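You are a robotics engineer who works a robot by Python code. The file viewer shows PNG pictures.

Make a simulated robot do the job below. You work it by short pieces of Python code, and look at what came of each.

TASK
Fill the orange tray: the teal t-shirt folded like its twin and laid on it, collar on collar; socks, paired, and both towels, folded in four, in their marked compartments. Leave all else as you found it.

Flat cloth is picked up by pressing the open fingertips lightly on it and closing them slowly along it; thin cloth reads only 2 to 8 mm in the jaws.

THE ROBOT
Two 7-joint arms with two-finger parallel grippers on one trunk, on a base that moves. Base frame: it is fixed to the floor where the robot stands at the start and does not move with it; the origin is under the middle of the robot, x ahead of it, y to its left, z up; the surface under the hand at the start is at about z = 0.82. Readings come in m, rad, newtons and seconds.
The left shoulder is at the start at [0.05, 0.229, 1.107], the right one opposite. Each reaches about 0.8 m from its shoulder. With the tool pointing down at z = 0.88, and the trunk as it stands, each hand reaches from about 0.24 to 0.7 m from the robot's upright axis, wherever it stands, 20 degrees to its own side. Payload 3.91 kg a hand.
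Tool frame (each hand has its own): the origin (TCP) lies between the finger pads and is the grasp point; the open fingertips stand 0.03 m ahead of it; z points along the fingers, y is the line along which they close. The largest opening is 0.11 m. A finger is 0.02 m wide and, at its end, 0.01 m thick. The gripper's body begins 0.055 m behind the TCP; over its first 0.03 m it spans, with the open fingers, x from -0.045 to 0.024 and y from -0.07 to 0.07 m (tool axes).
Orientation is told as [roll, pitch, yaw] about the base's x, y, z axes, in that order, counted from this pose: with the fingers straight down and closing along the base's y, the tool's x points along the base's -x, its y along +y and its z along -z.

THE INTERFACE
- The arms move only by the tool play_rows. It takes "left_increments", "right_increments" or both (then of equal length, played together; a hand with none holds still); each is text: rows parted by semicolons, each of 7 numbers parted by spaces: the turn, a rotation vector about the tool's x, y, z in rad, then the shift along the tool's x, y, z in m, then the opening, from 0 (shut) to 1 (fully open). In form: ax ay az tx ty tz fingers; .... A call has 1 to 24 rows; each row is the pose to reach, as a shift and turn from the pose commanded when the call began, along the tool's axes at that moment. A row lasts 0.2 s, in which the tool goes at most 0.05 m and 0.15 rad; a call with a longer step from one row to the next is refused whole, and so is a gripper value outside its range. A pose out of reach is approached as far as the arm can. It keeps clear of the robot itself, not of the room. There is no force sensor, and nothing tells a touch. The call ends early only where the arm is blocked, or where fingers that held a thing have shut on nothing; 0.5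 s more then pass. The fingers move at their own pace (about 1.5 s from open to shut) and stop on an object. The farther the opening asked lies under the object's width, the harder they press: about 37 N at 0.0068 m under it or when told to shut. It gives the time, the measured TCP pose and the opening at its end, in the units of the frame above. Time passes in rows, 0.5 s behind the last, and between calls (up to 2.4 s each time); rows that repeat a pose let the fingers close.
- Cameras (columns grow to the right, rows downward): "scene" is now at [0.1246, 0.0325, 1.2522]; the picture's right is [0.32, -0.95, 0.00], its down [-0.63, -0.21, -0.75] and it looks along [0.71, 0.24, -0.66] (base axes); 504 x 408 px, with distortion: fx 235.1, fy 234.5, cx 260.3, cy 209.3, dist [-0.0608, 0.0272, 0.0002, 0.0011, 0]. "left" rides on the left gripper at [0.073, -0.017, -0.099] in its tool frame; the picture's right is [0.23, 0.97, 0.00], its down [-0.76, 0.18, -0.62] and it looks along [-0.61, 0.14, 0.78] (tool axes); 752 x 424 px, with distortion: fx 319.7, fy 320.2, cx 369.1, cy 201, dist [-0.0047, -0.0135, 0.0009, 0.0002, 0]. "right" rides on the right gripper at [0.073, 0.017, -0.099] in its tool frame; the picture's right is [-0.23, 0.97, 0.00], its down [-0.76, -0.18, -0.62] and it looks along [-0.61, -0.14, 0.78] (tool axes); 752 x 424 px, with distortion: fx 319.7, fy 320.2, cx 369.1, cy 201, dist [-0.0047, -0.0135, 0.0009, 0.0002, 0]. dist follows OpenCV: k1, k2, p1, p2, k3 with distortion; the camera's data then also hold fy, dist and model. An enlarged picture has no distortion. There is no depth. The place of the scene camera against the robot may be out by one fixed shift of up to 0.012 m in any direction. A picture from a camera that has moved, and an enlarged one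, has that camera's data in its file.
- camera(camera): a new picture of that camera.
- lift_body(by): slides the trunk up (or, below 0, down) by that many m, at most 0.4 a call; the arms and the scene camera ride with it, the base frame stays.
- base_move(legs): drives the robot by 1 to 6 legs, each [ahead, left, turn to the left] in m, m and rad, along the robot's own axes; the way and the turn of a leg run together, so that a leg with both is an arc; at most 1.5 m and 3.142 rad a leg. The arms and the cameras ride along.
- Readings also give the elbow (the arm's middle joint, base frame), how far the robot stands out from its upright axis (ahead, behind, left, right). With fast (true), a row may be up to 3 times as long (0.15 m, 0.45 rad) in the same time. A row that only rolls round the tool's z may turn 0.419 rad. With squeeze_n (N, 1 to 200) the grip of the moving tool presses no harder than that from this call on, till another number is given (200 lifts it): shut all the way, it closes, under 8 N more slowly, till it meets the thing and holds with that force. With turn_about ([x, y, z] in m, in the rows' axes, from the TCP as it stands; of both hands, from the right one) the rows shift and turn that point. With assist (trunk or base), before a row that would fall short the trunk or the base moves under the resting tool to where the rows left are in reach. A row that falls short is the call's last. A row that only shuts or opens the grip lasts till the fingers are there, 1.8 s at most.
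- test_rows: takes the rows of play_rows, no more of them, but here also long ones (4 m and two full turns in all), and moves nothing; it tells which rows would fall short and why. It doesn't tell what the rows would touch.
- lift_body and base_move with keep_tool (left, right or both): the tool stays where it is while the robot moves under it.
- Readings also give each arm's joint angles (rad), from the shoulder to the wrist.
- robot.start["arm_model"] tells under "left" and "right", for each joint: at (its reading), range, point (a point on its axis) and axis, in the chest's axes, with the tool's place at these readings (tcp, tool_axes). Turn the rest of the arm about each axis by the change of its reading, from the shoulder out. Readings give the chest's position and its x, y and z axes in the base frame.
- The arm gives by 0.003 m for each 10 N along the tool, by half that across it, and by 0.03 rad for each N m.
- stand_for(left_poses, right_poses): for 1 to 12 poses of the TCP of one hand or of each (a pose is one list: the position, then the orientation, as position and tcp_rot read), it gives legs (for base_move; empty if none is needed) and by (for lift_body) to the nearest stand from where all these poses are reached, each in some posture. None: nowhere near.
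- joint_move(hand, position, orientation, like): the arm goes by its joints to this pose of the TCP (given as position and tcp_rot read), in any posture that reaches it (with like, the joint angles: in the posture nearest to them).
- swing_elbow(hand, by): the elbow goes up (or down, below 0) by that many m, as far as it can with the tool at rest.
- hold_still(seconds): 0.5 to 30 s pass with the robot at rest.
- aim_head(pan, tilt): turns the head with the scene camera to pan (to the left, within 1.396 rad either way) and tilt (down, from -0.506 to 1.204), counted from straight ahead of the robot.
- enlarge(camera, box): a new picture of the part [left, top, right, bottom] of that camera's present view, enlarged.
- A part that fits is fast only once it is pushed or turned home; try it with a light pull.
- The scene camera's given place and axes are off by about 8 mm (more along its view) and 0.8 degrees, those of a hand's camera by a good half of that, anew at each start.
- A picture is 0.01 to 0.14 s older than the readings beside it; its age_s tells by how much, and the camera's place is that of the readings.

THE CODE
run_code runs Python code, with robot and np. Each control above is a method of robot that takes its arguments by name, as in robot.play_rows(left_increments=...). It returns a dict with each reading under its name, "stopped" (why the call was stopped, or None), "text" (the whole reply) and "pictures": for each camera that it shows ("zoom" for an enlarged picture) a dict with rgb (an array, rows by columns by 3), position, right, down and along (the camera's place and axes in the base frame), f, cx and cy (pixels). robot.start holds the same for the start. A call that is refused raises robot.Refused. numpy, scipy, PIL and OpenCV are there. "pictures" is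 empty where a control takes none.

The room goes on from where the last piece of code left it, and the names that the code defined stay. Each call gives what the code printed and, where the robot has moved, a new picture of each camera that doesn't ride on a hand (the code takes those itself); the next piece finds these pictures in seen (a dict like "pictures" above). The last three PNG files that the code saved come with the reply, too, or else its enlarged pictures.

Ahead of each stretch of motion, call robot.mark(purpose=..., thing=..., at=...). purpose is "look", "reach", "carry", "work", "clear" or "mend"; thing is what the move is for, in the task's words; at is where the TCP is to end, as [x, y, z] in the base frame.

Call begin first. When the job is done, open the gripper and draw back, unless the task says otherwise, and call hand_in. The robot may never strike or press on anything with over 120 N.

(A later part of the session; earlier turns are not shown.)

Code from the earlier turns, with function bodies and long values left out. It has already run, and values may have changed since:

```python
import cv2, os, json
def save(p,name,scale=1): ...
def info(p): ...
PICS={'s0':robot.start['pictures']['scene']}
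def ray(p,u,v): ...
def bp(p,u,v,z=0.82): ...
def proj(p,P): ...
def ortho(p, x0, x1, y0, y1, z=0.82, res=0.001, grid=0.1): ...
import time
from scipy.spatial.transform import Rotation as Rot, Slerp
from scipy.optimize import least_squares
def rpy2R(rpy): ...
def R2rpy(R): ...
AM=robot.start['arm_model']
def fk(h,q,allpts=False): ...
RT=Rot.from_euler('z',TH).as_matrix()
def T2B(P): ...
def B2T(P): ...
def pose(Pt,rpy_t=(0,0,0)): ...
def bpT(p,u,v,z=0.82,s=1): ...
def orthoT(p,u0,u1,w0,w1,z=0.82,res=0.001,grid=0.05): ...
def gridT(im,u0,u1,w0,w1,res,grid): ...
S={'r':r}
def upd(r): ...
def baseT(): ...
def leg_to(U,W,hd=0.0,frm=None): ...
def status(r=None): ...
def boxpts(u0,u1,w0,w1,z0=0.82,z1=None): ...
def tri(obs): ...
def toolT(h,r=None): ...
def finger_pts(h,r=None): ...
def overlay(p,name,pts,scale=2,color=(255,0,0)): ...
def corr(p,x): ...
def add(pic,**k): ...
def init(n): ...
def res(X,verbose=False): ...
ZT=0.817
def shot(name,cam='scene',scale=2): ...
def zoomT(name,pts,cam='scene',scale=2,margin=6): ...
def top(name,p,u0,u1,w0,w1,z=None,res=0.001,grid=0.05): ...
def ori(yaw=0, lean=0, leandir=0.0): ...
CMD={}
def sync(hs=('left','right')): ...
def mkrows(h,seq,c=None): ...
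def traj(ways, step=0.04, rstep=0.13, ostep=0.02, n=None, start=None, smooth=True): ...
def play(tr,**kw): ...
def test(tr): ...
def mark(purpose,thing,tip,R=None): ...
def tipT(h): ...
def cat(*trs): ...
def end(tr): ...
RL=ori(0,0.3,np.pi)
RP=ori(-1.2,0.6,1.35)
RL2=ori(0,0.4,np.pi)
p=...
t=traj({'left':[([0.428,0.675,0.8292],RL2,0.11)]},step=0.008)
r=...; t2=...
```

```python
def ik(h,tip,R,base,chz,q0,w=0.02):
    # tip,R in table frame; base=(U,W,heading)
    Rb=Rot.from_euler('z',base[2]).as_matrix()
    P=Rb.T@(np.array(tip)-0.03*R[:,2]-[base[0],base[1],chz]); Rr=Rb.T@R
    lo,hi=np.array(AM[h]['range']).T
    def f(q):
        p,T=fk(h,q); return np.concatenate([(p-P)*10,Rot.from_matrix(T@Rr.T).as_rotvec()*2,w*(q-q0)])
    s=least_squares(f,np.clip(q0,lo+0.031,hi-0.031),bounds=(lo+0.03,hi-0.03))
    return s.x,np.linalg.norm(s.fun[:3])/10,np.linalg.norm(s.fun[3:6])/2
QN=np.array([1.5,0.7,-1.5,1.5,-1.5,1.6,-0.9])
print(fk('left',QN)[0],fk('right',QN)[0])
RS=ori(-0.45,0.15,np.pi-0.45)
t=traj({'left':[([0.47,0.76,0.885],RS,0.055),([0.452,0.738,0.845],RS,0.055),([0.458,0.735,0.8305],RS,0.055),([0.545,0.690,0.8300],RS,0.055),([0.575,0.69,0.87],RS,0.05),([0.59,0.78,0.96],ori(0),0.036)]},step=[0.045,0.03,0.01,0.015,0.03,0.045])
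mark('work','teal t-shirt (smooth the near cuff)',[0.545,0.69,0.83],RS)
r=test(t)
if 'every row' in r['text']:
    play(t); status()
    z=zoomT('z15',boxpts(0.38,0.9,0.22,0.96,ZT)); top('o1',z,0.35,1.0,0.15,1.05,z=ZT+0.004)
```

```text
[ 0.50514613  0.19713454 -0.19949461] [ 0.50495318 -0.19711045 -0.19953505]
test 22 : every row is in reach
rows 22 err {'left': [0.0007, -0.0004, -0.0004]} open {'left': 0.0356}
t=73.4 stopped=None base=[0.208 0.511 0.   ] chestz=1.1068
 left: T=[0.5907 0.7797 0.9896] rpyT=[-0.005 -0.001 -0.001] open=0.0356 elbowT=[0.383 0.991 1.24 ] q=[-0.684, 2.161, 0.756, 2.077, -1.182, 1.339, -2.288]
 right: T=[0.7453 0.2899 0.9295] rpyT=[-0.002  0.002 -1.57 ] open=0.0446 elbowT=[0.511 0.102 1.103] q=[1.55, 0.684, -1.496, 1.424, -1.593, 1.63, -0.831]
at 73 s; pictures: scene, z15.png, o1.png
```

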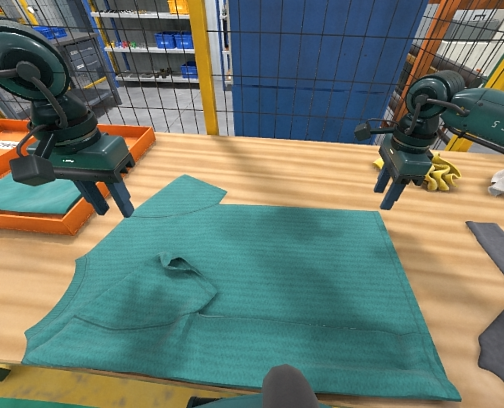

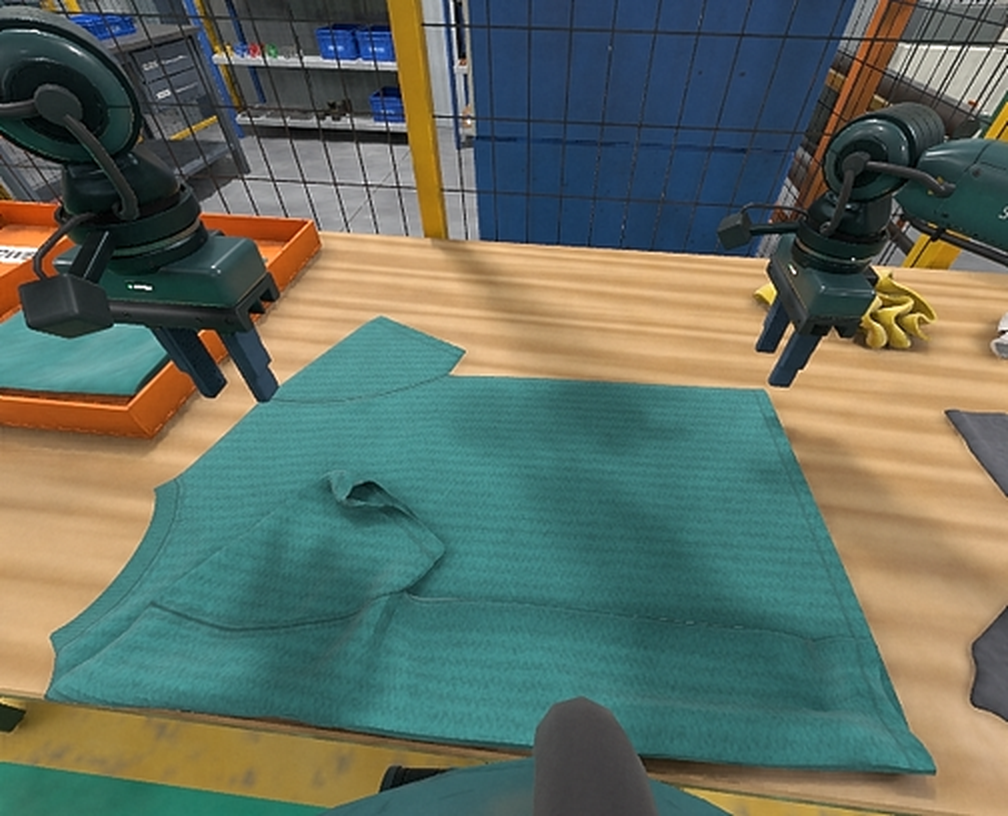

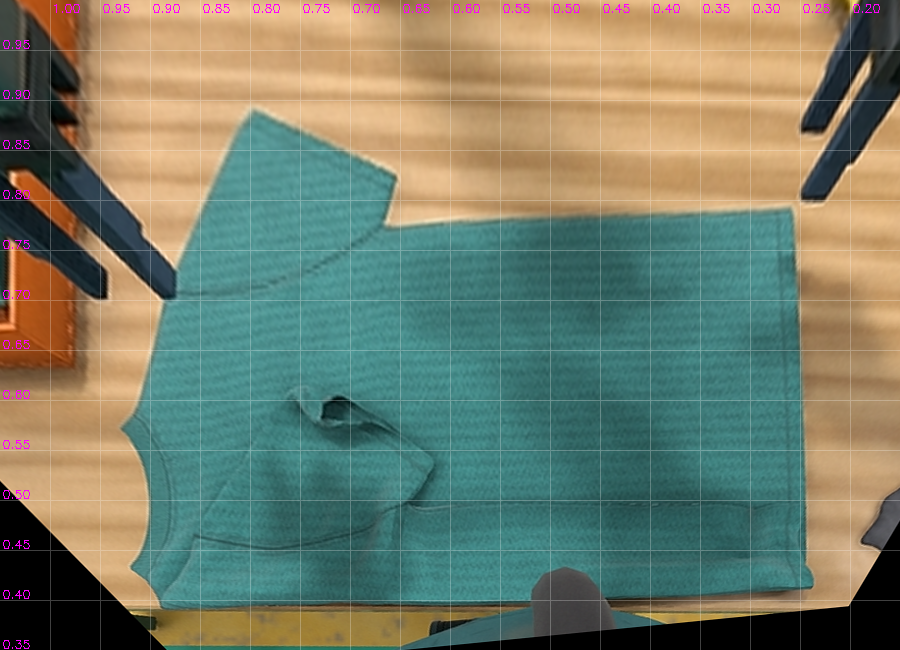

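```python
z=PICS['z15']
c0=bpT(z,466,352,ZT+0.003,2)[:2]; c1=bpT(z,381,317,ZT+0.003,2)[:2]; hF=bpT(z,766,390,ZT+0.003,2)[:2]; pF=bpT(z,450,376,ZT+0.003,2)[:2]
e=(c1-c0)/np.linalg.norm(c1-c0); n=np.array([e[1],-e[0]]); print(c0,c1,hF,pF,n)
OP=0.038
yL=np.arctan2(n[1],n[0])+np.pi/2; 
gL=c0+e*0.098-n*(0.013+OP/2)
aR=0.048; nR=np.array([np.cos(aR),np.sin(aR)]); eR=np.array([-nR[1],nR[0]]); yR=aR-np.pi/2
gR=hF+eR*0.015-nR*(0.013+OP/2)
print(gL,yL,gR,yR)
b=baseT(); chz=S['r']['chest position'][2]
for bU in [0.208,0.24]:
  for zz in [0.93,0.82]:
    print(bU,zz,[np.round(v,3) for v in ik('left',[*gL,zz],ori(yL),[bU,b[1],0],chz,QN)])
```

```text
[0.82255618 0.65250237] [0.88804734 0.79504993] [0.79146552 0.25597542] [0.7726525  0.66377792] [ 0.90868571 -0.41748088]
[0.83439136 0.75491295] 1.1401250411213573 [0.75878265 0.26942274] -1.5227963267948965
0.208 0.93 [array([ 1.632,  0.416, -1.535,  0.795, -1.573,  1.653, -1.622]), np.float64(0.0), np.float64(0.0)]
0.208 0.82 [array([ 1.456,  0.405, -1.572,  0.772, -1.611,  1.462, -1.632]), np.float64(0.0), np.float64(0.0)]
0.24 0.93 [array([ 1.624,  0.549, -1.519,  1.063, -1.57 ,  1.662, -1.486]), np.float64(0.0), np.float64(0.0)]
0.24 0.82 [array([ 1.45 ,  0.541, -1.574,  1.046, -1.628,  1.463, -1.493]), np.float64(0.0), np.float64(0.0)]
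at 73 s; pictures: none, as the robot has not moved
```

```python
def jmove(h,tip,R,like):
    P=T2B(np.array(tip)-0.03*R[:,2]); rpy=R2rpy(RT@R)
    r=upd(robot.joint_move(hand=h,position=[float(v) for v in P],orientation=[float(v) for v in rpy],like=[float(v) for v in like])); sync([h]); return r
q,_,_=ik('left',[0.815,0.76,0.93],ori(yL),b,chz,QN)
mark('reach','teal t-shirt (far sleeve and hem corner)',[*gL,0.822])
r=jmove('left',[0.815,0.76,0.93],ori(yL),q); status()
t=traj({'left':[([*gL,0.86],ori(yL),OP),([*gL,0.832],ori(yL),OP)],'right':[([*gR,0.855],ori(yR),OP),([*gR,0.830],ori(yR),OP)]},step=[0.03,0.015])
r=test(t)
if 'every row' in r['text']:
    play(t)
    a=shot('hl1','left',1); b_=shot('hr1','right',1)
    z=zoomT('z14',boxpts(0.72,0.92,0.22,0.85),scale=0); overlay(z,'z14',np.vstack([finger_pts('left'),finger_pts('right')]))
```

```text
t=78.4 stopped=None base=[0.208 0.511 0.   ] chestz=1.1063
 left: T=[0.8155 0.7601 0.9601] rpyT=[0.002 0.003 1.137] open=0.0356 elbowT=[0.537 0.871 1.123] q=[1.627, 0.496, -1.52, 0.942, -1.573, 1.663, -1.56]
 right: T=[0.7453 0.2903 0.93  ] rpyT=[-0.002  0.002 -1.57 ] open=0.0446 elbowT=[0.511 0.102 1.102] q=[1.55, 0.684, -1.496, 1.422, -1.593, 1.632, -0.831]
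test 5 : every row is in reach
rows 5 err {'left': [-0.0005, 0.0006, -0.0006], 'right': [0.0001, 0.0001, -0.0005]} open {'left': 0.0385, 'right': 0.0396}
at 80 s; pictures: scene, hl1.png, hr1.png, z14.png
```

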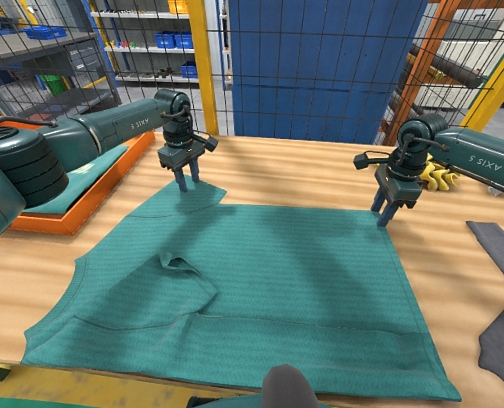

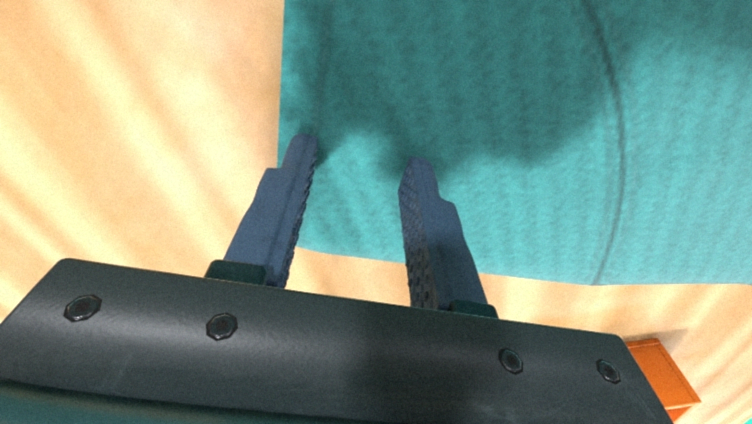

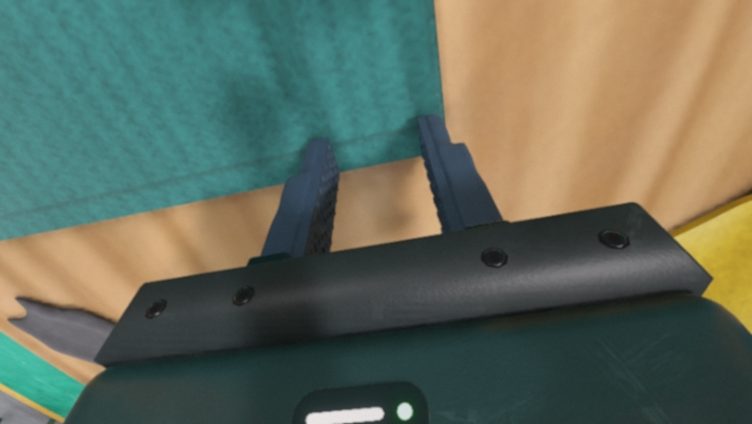

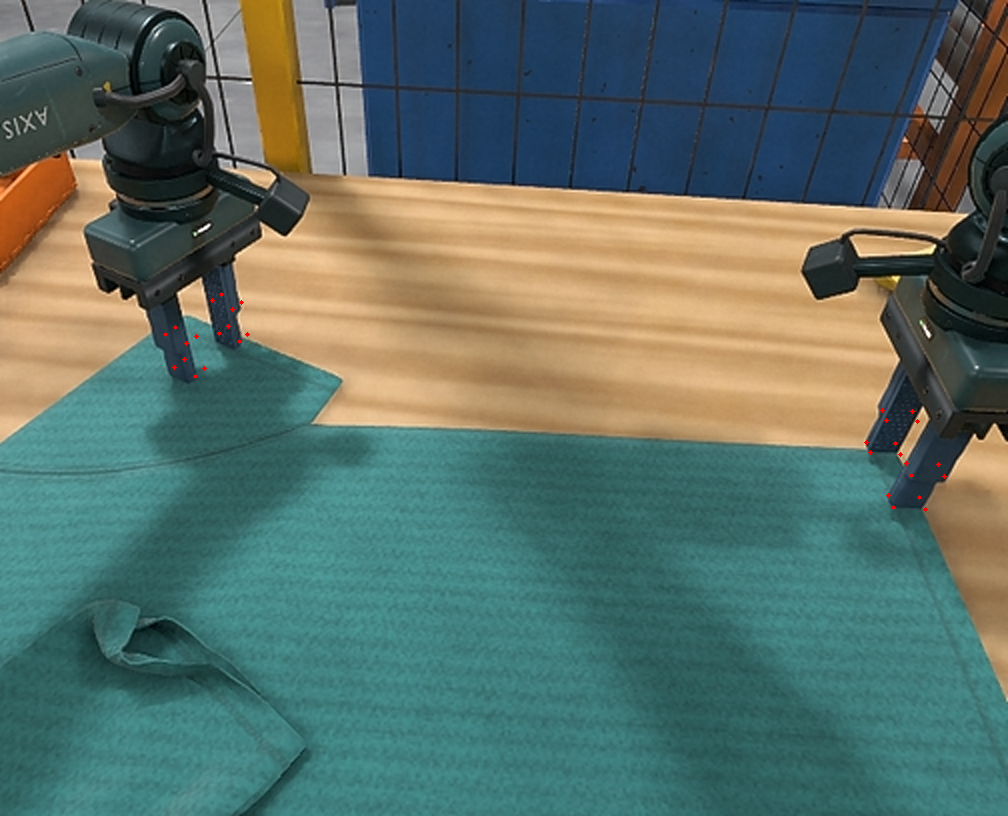

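```python
def give(h): return (tipT(h)-CMD[h][0])[2]
def press(tg,want=0.002,step=0.006):
    # tg: {hand:(tip,R,open)}; goes there, then on down until each hand gives a little
    play(traj({h:[tg[h]] for h in tg},step=step))
    for k in range(3):
        low=[h for h in tg if give(h)<0.0009]
        if not low: break
        play(traj({h:[(CMD[h][0]-[0,0,0.003],CMD[h][1],CMD[h][2])] for h in low},n=1))
    return {h:tipT(h)[2]-want for h in tg}
def pinch(zs,shift,n=7,lift=None):
    hs=list(zs)
    t0=traj({h:[(np.array([*CMD[h][0][:2],zs[h]]),CMD[h][1],CMD[h][2])] for h in hs},n=1)
    E=end(t0); t1=traj({h:[(E[h][0]+np.array([*shift[h],0]),E[h][1],0)] for h in hs},n=n,start=E)
    E=end(t1); t2=traj({h:[E[h]] for h in hs},n=2,start=E)
    ts=[t0,t1,t2]
    if lift is not None:
        ts.append(traj({h:[(E[h][0]+np.array(lift[h]),E[h][1],0)] for h in hs},step=0.012,start=E))
    return play(cat(*ts))
gL=gL+n*0.003
zs=press({'left':([*gL,0.8205],ori(yL),OP),'right':([*gR,0.819],ori(yR),OP)}); print(zs)
mark('work','teal t-shirt (pinch the far side)',[*gL,0.84])
pinch(zs,{'left':-n*0.012,'right':-nR*0.012},lift={'left':[0,0,0.022],'right':[0,0,0.018]}); status()
a=shot('hl1','left',1); b_=shot('hr1','right',1)
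z=zoomT('z14',boxpts(0.70,0.92,0.22,0.85))
```

```text
rows 2 err {'left': [0.0009, 0.0003, 0.0065], 'right': [-0.0003, -0.0001, 0.0016]} open {'left': 0.0382, 'right': 0.0367}
{'left': np.float64(0.82500155998448), 'right': np.float64(0.81860029999918)}
rows 12 err {'left': [-0.0003, 0.0002, 0.0002], 'right': [0.0001, 0.0005, 0.0001]} open {'left': 0.0032, 'right': 0.005}
t=84.0 stopped=None base=[0.208 0.511 0.   ] chestz=1.1059
 left: T=[0.8259 0.7587 0.8772] rpyT=[ 0.002 -0.003  1.146] open=0.0032 elbowT=[0.542 0.858 1.084] q=[1.494, 0.452, -1.55, 0.86, -1.618, 1.517, -1.588]
 right: T=[0.7469 0.2694 0.8667] rpyT=[ 0.     0.    -1.521] open=0.005 elbowT=[0.503 0.094 1.075] q=[1.442, 0.717, -1.527, 1.403, -1.66, 1.515, -0.93]
at 84 s; pictures: scene, hl1.png, hr1.png, z14.png
```

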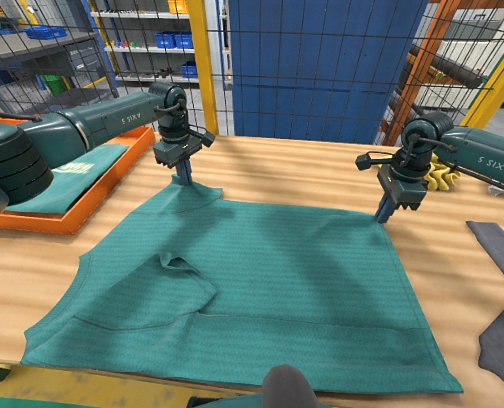

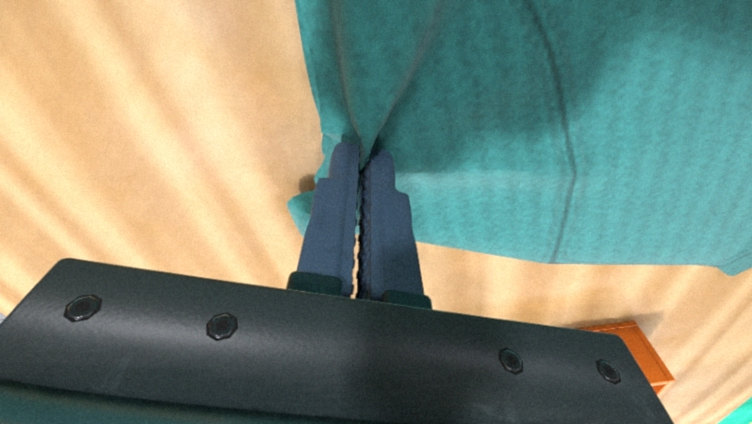

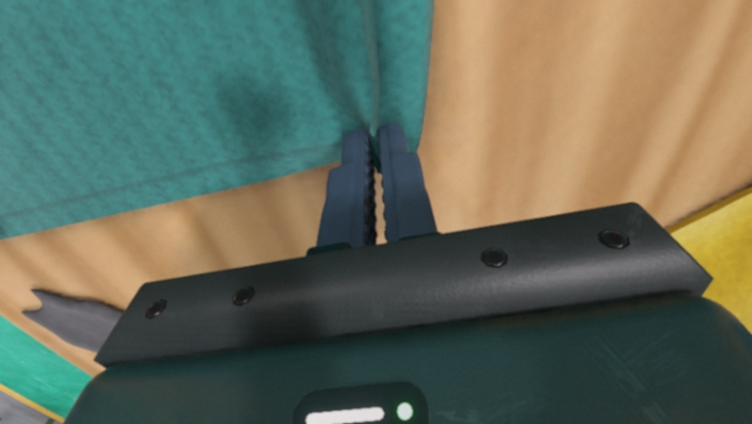

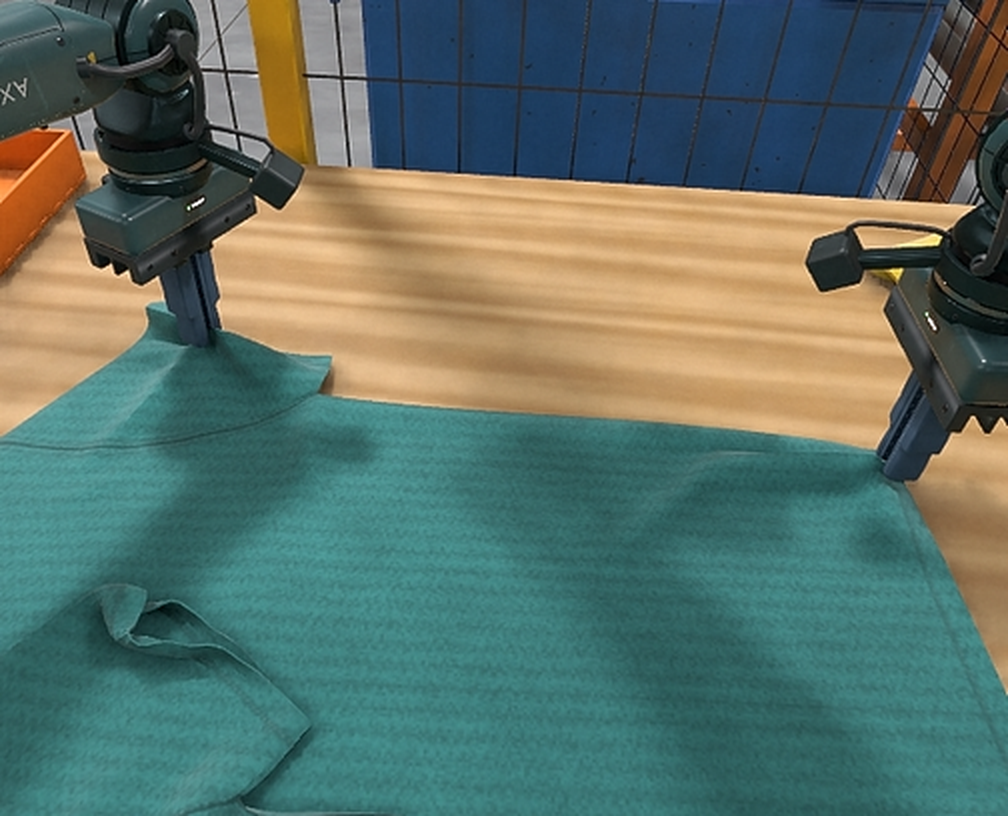

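```python
PL=CMD['left'][0].copy(); PR=CMD['right'][0].copy()
t=traj({'left':[(PL+[0.052,-0.012,0.003],ori(yL,0.3,0),0)],'right':[(PR+[0.018,-0.012,0.003],ori(yR,0.15,0),0)]},step=0.012)
mark('work','teal t-shirt (square it)',t['left'][-1][0],t['left'][-1][1])
r=test(t)
if 'every row' in r['text']:
    play(t); status()
    z=zoomT('z15',boxpts(0.38,0.9,0.22,0.96,ZT)); top('o1',z,0.35,1.0,0.15,1.05,z=ZT+0.004)
```

```text
test 4 : every row is in reach
rows 4 err {'left': [0.0, 0.0002, -0.0], 'right': [0.0002, 0.0008, -0.0002]} open {'left': 0.0032, 'right': 0.005}
t=85.5 stopped=None base=[0.208 0.511 0.   ] chestz=1.106
 left: T=[0.8693 0.7467 0.8786] rpyT=[-0.276 -0.129  1.165] open=0.0032 elbowT=[0.538 0.867 1.081] q=[1.484, 0.485, -1.559, 0.972, -1.772, 1.237, -1.478]
 right: T=[0.7605 0.2577 0.8691] rpyT=[ 0.148 -0.011 -1.521] open=0.005 elbowT=[0.491 0.079 1.076] q=[1.436, 0.778, -1.524, 1.48, -1.761, 1.403, -0.906]
at 86 s; pictures: scene, z15.png, o1.png
```

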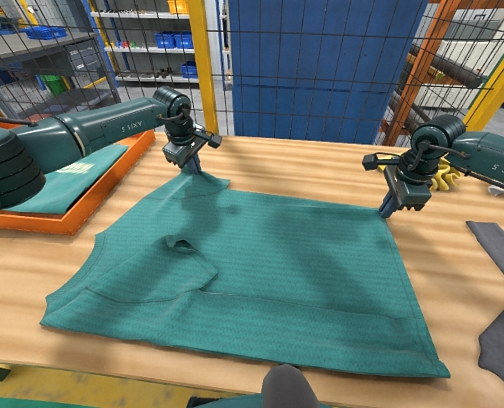

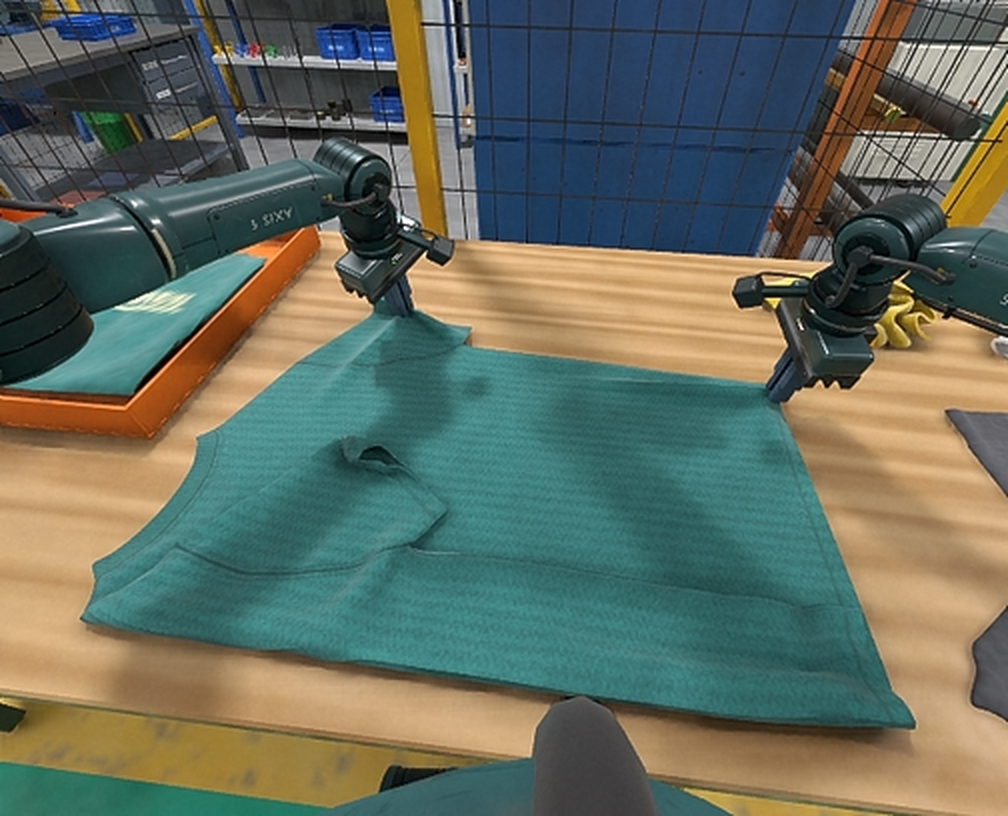

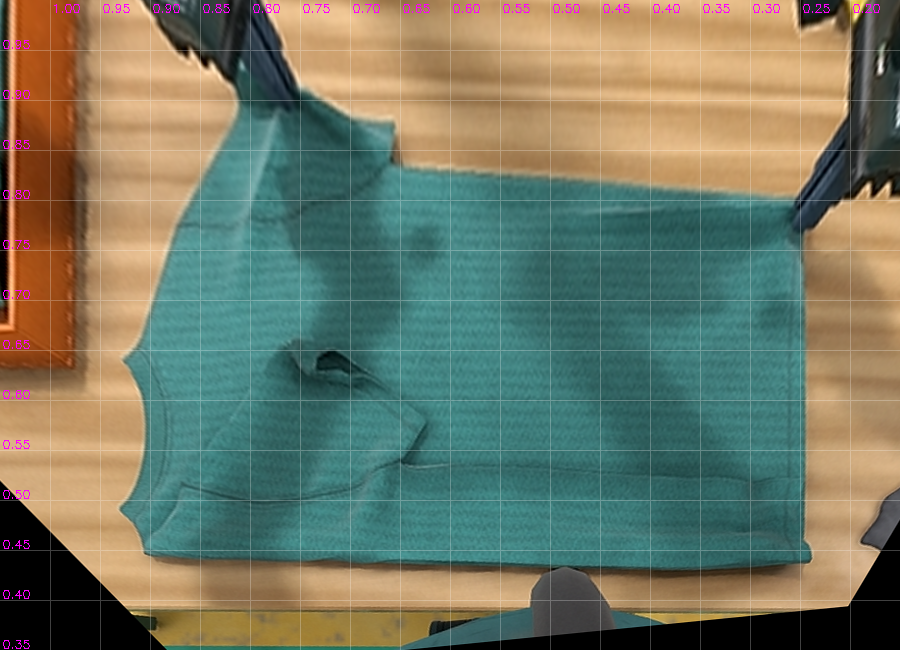

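```python
zl=0.826; zr=0.820
t=traj({'left':[([0.82,0.747,zl+0.075],ori(yL+0.1,0.35,0),0),([0.735,0.747,zl+0.128],ori(yL+0.3,0.45,0),0),([0.66,0.747,zl+0.095],ori(yL+0.55,0.55,0),0),([0.60,0.747,zl+0.045],ori(yL+0.72,0.6,0),0),([0.578,0.747,zl+0.024],ori(yL+0.8,0.6,0),0)],
        'right':[([0.748,0.255,zr+0.034],ori(yR,0.3,0),0),([0.722,0.253,zr+0.043],ori(yR-0.02,0.48,0),0),([0.695,0.252,zr+0.038],ori(yR-0.04,0.62,0),0),([0.675,0.252,zr+0.026],ori(yR-0.05,0.7,0),0),([0.667,0.252,zr+0.021],ori(yR-0.05,0.72,0),0)]},step=0.022)
mark('work','teal t-shirt (fold the far side over)',t['left'][-1][0],t['left'][-1][1])
r=test(t)
if 'every row' in r['text']:
    play(t); status()
    z=zoomT('z15',boxpts(0.42,0.8,0.22,0.96,ZT)); top('o1',z,0.35,1.0,0.15,1.05,z=ZT+0.006)
    b_=shot('hr1','right',1)
```

```text
test 18 : left hand would fall short: row 17, 18 (row 17: joint 4 at its end (1 is at the shoulder); short by 0.01 m and 0.017 rad; the last pose is in reach with the trunk moved by 0.05 m; with assist the robot looks for a place from which the rows are in reach)
at 86 s; pictures: scene
```

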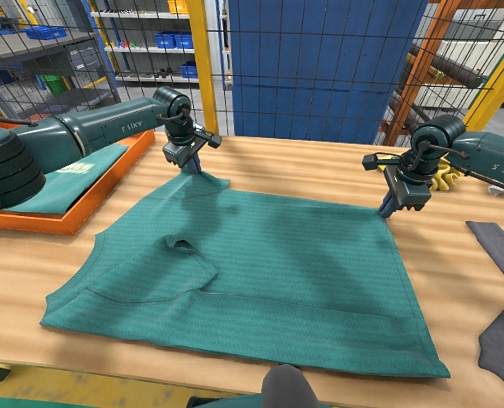

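```python
t=traj({'left':[([0.835,0.747,zl+0.07],ori(yL+0.08,0.35,0),0),([0.775,0.747,zl+0.115],ori(yL+0.25,0.48,0),0)],
        'right':[([0.75,0.255,zr+0.033],ori(yR,0.3,0),0),([0.718,0.253,zr+0.043],ori(yR-0.02,0.5,0),0)]},step=0.022)
mark('work','teal t-shirt (fold the far side over)',[0.578,0.747,zl+0.024])
play(t)
b=baseT(); r=upd(robot.base_move(legs=[leg_to(b[0]-0.09,b[1],b[2])],keep_tool='right')); sync(); status()
t=traj({'left':[([0.64,0.747,zl+0.082],ori(yL+0.5,0.6,0),0),([0.595,0.747,zl+0.045],ori(yL+0.72,0.68,0),0),([0.578,0.747,zl+0.025],ori(yL+0.8,0.7,0),0)],
        'right':[([0.692,0.252,zr+0.037],ori(yR-0.04,0.62,0),0),([0.675,0.252,zr+0.026],ori(yR-0.05,0.7,0),0),([0.667,0.252,zr+0.021],ori(yR-0.05,0.72,0),0)]},step=0.02)
r=test(t)
if 'every row' in r['text']:
    play(t); status()
z=zoomT('z15',boxpts(0.42,0.8,0.22,0.96,ZT)); top('o1',z,0.35,1.0,0.15,1.05,z=ZT+0.006)
b_=shot('hr1','right',1)
```

```text
rows 7 err {'left': [-0.0005, 0.0001, -0.0005], 'right': [0.0012, 0.0009, -0.0003]} open {'left': 0.0032, 'right': 0.0047}
t=89.9 stopped=None base=[0.116 0.512 0.005] chestz=1.1061
 left: T=[0.6701 0.7465 0.9672] rpyT=[-0.482 -0.085  1.411] open=0.0032 elbowT=[0.378 0.967 1.113] q=[1.597, 0.881, -1.513, 1.777, -1.923, 1.34, -0.827]
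 right: T=[0.7043 0.2541 0.8893] rpyT=[ 0.498 -0.009 -1.547] open=0.0047 elbowT=[0.384 0.061 1.075] q=[1.424, 0.859, -1.522, 1.62, -2.035, 1.162, -0.745]
test 8 : every row is in reach
rows 8 err {'left': [-0.0002, 0.0005, 0.0002], 'right': [0.0, 0.0005, -0.0004]} open {'left': 0.0032, 'right': 0.0047}
t=92.2 stopped=None base=[0.116 0.512 0.005] chestz=1.1061
 left: T=[0.5586 0.7475 0.8743] rpyT=[-0.66   0.232  1.858] open=0.0032 elbowT=[0.304 1.014 1.061] q=[1.255, 1.147, -1.562, 2.307, -2.532, 1.227, 0.133]
 right: T=[0.6473 0.2525 0.8632] rpyT=[ 0.719 -0.002 -1.57 ] open=0.0047 elbowT=[0.334 0.024 1.057] q=[1.281, 1.047, -1.552, 1.976, -2.461, 1.051, -0.394]
at 93 s; pictures: scene, z15.png, o1.png, hr1.png
```

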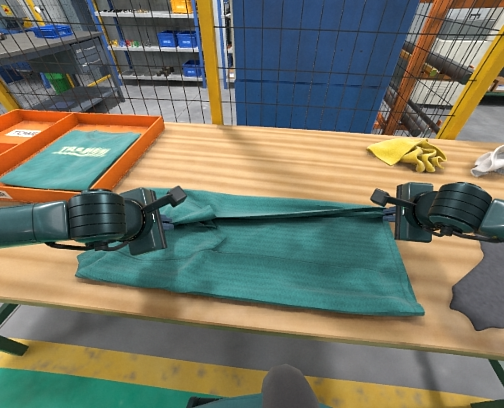

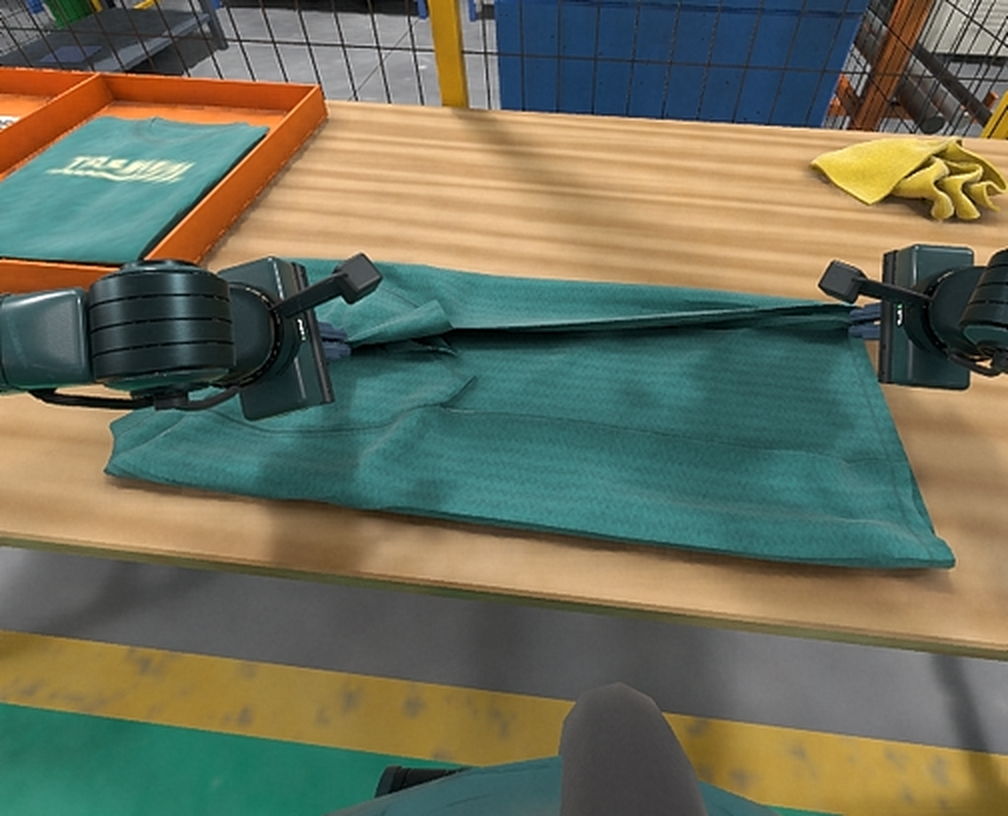

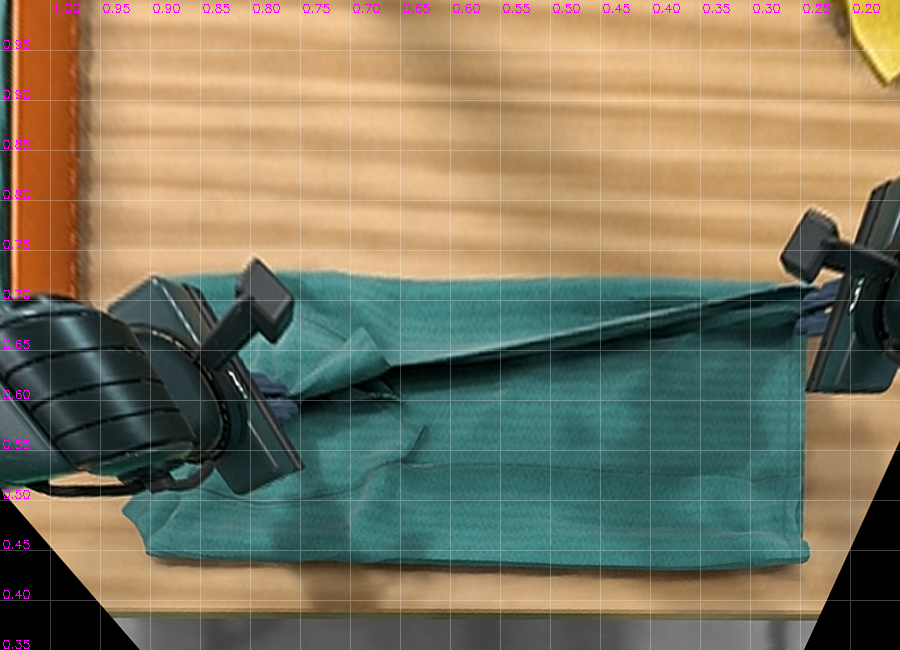

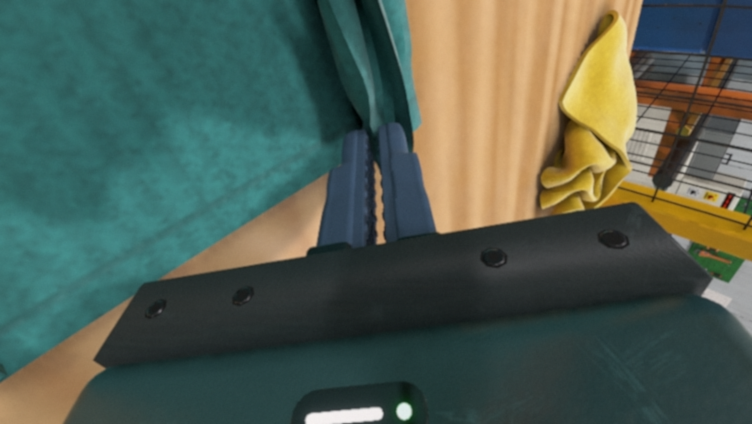

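```python
t=traj({'left':[([0.572,0.747,0.846],ori(yL+0.8,0.55,0),0.02),([0.572,0.747,0.843],ori(yL+0.75,0.25,0),0.04),([0.505,0.735,0.839],ori(yL+0.7,0.05,0),0.04),([0.495,0.735,0.875],ori(yL+0.6,0,0),0.04),([0.55,0.70,0.95],ori(yL+0.3,0,0),0.04)],
        'right':[([0.667,0.256,0.839],ori(yR-0.05,0.55,0),0.02),([0.667,0.262,0.8345],ori(yR-0.05,0.25,0),0.04),([0.595,0.266,0.8305],ori(yR-0.05,0.05,0),0.04),([0.585,0.266,0.87],ori(yR+0.05,0,0),0.04),([0.53,0.24,0.95],ori(yR+0.5,0,0),0.04)]},step=[0.01,0.01,0.014,0.025,0.04],ostep=0.012)
mark('clear','teal t-shirt (far flap)',t['left'][-1][0],t['left'][-1][1])
r=test(t)
if 'every row' in r['text']:
    play(t); status()
z=zoomT('z15',boxpts(0.42,0.8,0.22,0.96,ZT)); top('o1',z,0.35,1.0,0.15,1.05,z=ZT+0.008)
b_=shot('hr1','right',1)
```

```text
test 14 : every row is in reach
rows 14 err {'left': [0.0007, 0.0003, -0.0001], 'right': [0.0008, 0.0006, -0.0006]} open {'left': 0.0396, 'right': 0.04}
t=96.3 stopped=None base=[0.116 0.512 0.005] chestz=1.1065
 left: T=[0.5508 0.7001 0.9799] rpyT=[ 0.004 -0.004  1.438] open=0.0396 elbowT=[0.394 0.951 1.121] q=[1.621, 0.806, -1.428, 1.88, -1.482, 1.737, -0.625]
 right: T=[0.5307 0.2406 0.9794] rpyT=[ 0.004  0.    -1.018] open=0.04 elbowT=[0.333 0.019 1.116] q=[1.607, 1.075, -1.407, 1.974, -1.478, 1.742, -1.211]
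at 96 s; pictures: scene, z15.png, o1.png, hr1.png
```

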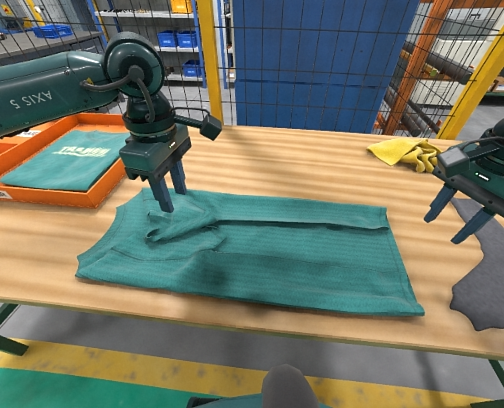

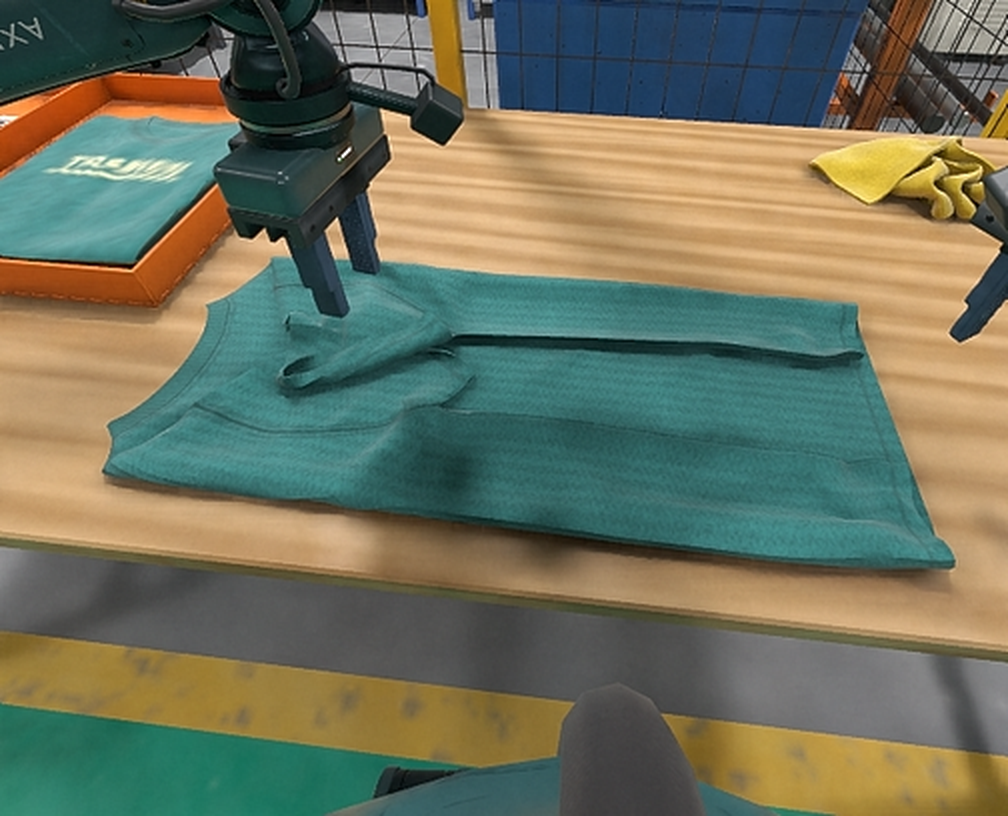

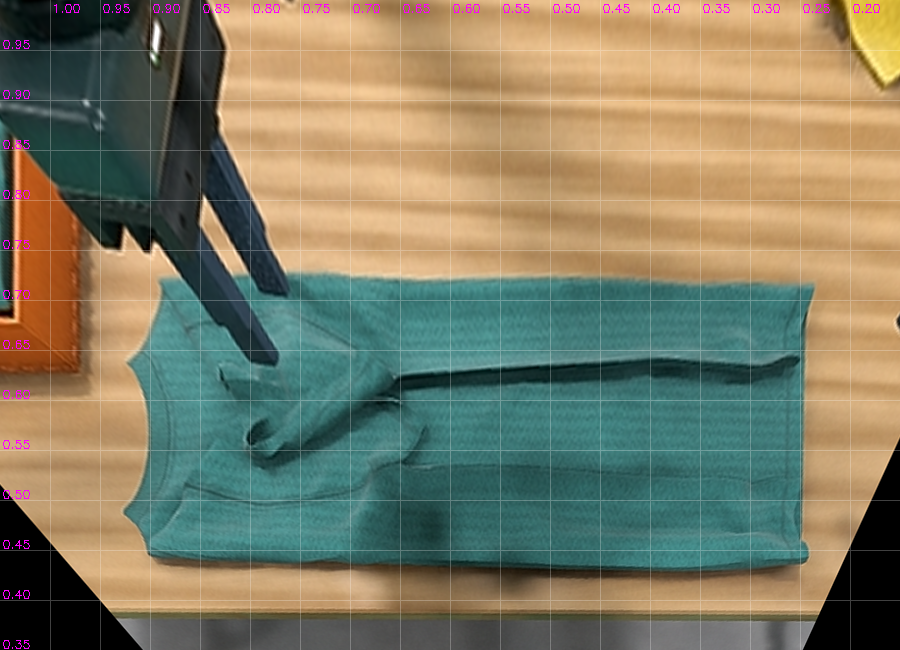

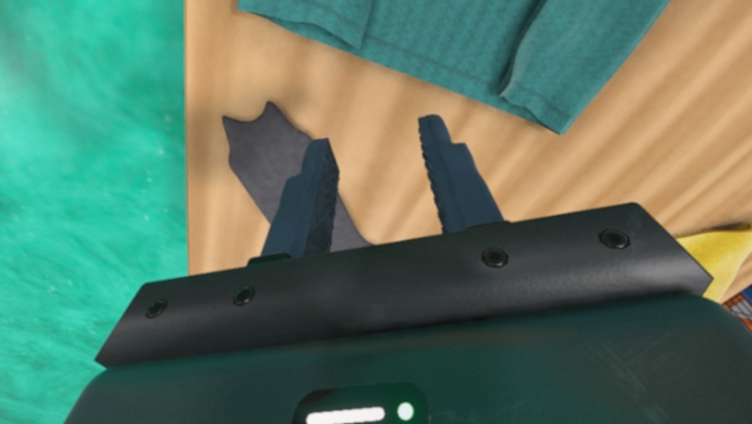

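```python
z=zoomT('z17',boxpts(0.48,0.70,0.62,0.88,ZT))
z=zoomT('z16',boxpts(0.43,0.72,0.23,0.40,ZT))
a=shot('hl1','left',1)
```

```text
at 96 s; pictures: z17.png, z16.png, hl1.png
```

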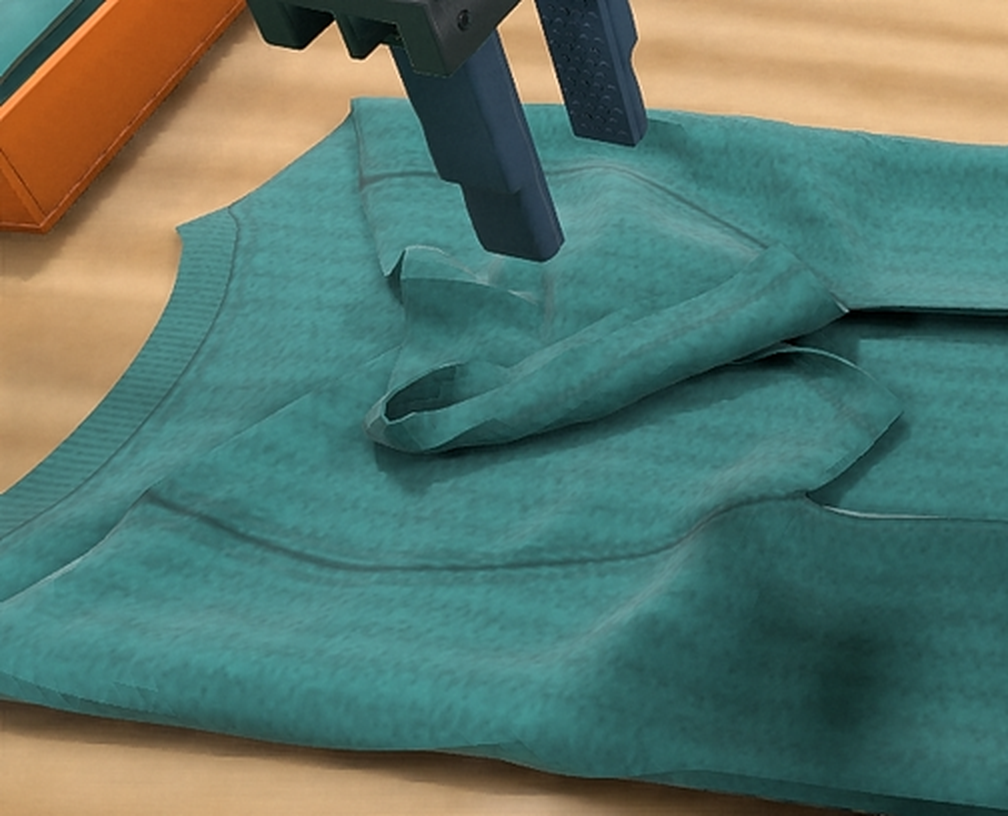

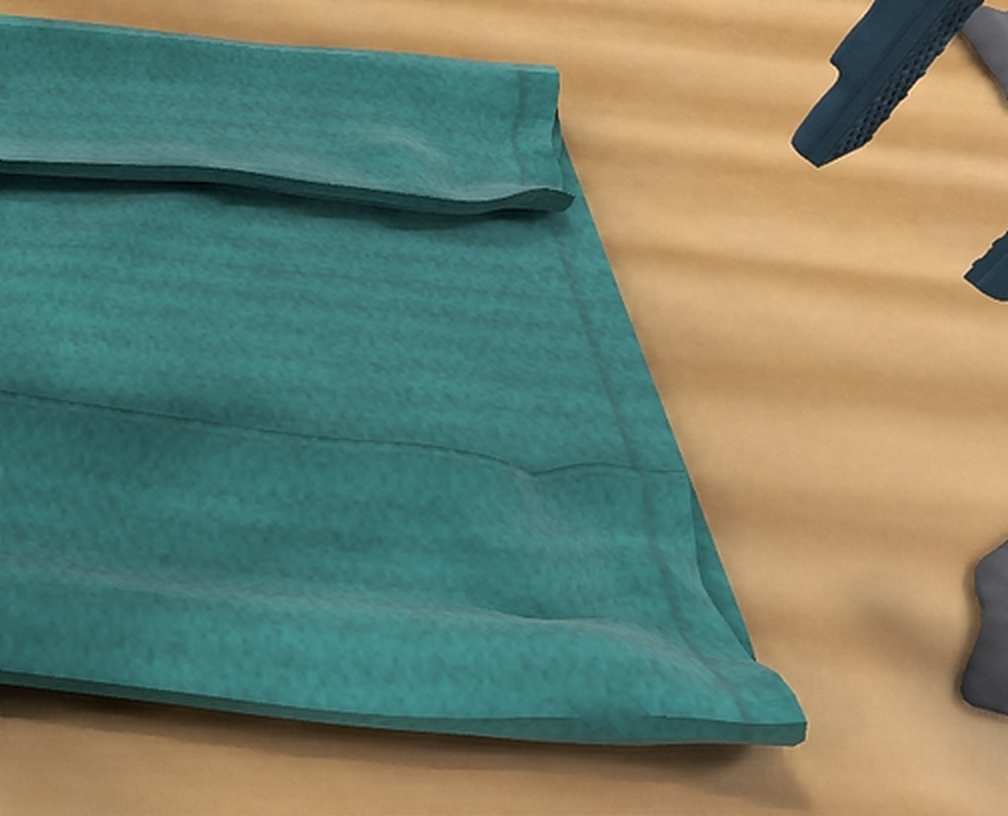

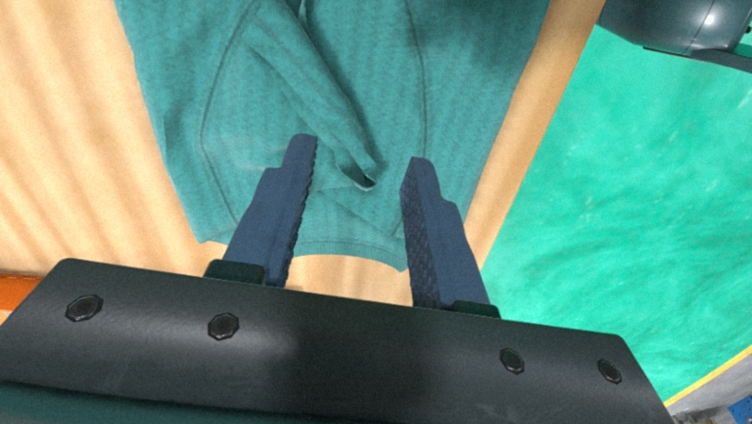

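```python
def wristq(h,q): 
    P,T,pts=fk(h,q,True); return P,T,pts
def ik2(h,tip,R,base,chz,q0=None):
    q0=QN if q0 is None else q0
    Rb=Rot.from_euler('z',base[2]).as_matrix()
    P=Rb.T@(np.array(tip)-0.03*R[:,2]-[base[0],base[1],chz]); Rr=Rb.T@R
    m=AM[h]; ax=np.array(m['axis']); ax/=np.linalg.norm(ax,axis=1)[:,None]; pt=np.array(m['point']); at=np.array(m['at']); lo,hi=np.array(m['range']).T
    tcp=np.array(m['tcp']); T0=np.array(m['tool_axes']).T
    q=np.array(q0,float)
    for it in range(60):
        Rm=np.eye(3); t=np.zeros(3); A=[];O=[]
        for i in range(7):
            A.append(Rm@ax[i]); O.append(Rm@pt[i]+t)
            Ri=cv2.Rodrigues(ax[i]*(q[i]-at[i]))[0]; t=Rm@(pt[i]-Ri@pt[i])+t; Rm=Rm@Ri
        p=Rm@tcp+t; T=Rm@T0; A=np.array(A); O=np.array(O)
        er=np.concatenate([P-p,0.25*cv2.Rodrigues(Rr@T.T)[0].ravel()])
        J=np.vstack([np.cross(A,p-O).T,0.25*A.T])
        Ji=J.T@np.linalg.inv(J@J.T+2e-4*np.eye(6))
        g=np.zeros(7); g[2]=0.3*(-1.5-q[2]); g+=0.5*(np.clip(q,lo+0.15,hi-0.15)-q)
        dq=Ji@er+(np.eye(7)-Ji@J)@g*(1 if it<30 else 0); s=np.abs(dq).max()
        if s>0.3: dq*=0.3/s
        q=np.clip(q+dq,lo+0.01,hi-0.01); q[3]=max(q[3],0.35)
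        if np.linalg.norm(er)<3e-4 and s<5e-3: break
    off=np.array([base[0],base[1],chz])
    pts=[Rb@O[i]+off for i in (1,3,5)]
    return q,np.linalg.norm(er),pts
def segd(a,b,c,d):
    s=np.linspace(0,1,9)[:,None]; X=a+(b-a)*s; Y=c+(d-c)*s
    return np.linalg.norm(X[:,None]-Y[None],axis=2).min()
def caps(h,pts,tip,R):
    tip=np.array(tip); c=tip-0.105*R[:,2]-0.01*R[:,0]; cam=tip+R@np.array([0.08,-0.017 if h=='left' else 0.017,-0.135])
    return [(pts[0],pts[1],0.055),(pts[1],pts[2],0.048),(pts[2],tip-0.11*R[:,2],0.045),(c-0.045*R[:,1],c+0.045*R[:,1],0.035),(tip-0.08*R[:,2],tip,0.018),(cam,cam,0.025)]
def feas(path,base,chz=1.107,q0=None,verbose=False):
    # path: list of {hand:(tip,R)}; returns worst (pose error, joint margin, clearance)
    q=dict(q0 or {'left':QN,'right':QN}); we,wm,wc=0,9,9
    Rb=Rot.from_euler('z',base[2]).as_matrix(); o=np.array([base[0],base[1],chz])
    tor=(o+Rb@[0.01,0,0.12],o+Rb@[0.01,0,-0.3],0.125)
    for w in path:
        C={}
        for h in w:
            q[h],er,pts=ik2(h,w[h][0],w[h][1],base,chz,q[h]); lo,hi=np.array(AM[h]['range']).T
            mg=np.minimum(q[h]-lo,hi-q[h]); mg[3]=min(q[h][3]-0.35,hi[3]-q[h][3]); we=max(we,er); wm=min(wm,mg.min()); C[h]=caps(h,pts,w[h][0],w[h][1])
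            wc=min(wc,min(segd(a,b,tor[0],tor[1])-r-tor[2] for a,b,r in C[h][1:]))
            if verbose: print(h,np.round(w[h][0],3),q[h].round(2),round(er,4),'elbow',pts[1].round(2))
        if len(C)==2: wc=min(wc,min(segd(a,b,c,d)-r-s for a,b,r in C['left'] for c,d,s in C['right']))
        if we>0.01 and not verbose: break
    return round(we,4),round(wm,2),round(wc,3)
UL,UR=0.688,0.474
def hp(W,hh,ln,yl=0,yr=0): return {'left':([UL,W,0.823+hh],ori(yl,ln,np.pi/2)),'right':([UR,W,0.823+hh],ori(yr,ln,np.pi/2))}
ph1=[hp(0.88,0,0),hp(0.73,0.15,0.1),hp(0.57,0.26,0.25)]
ph2=[hp(0.57,0.26,0.25),hp(0.42,0.15,0.5),hp(0.285,0.02,0.7)]
t0=time.time()
for nm,ph,Ws in [('1',ph1,np.arange(0.55,1.16,0.06)),('2',ph2,np.arange(0.15,0.76,0.06))]:
    for hd in [0,-0.3,-0.6]:
        for bU in [0.12,0.2]:
            out=[(round(W,2),)+feas(ph,[bU,W,hd]) for W in Ws]
            print(nm,hd,bU,[(float(o[0]),float(o[2]),float(o[3])) for o in out if o[1]<0.003 and o[2]>0.03])
print(time.time()-t0)
```

```text
1 0 0.12 []
1 0 0.2 []
1 -0.3 0.12 []
1 -0.3 0.2 []
1 -0.6 0.12 []
1 -0.6 0.2 []
2 0 0.12 []
2 0 0.2 []
2 -0.3 0.12 []
2 -0.3 0.2 []
2 -0.6 0.12 []
2 -0.6 0.2 []
4.684146404266357
at 96 s; pictures: none, as the robot has not moved
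```

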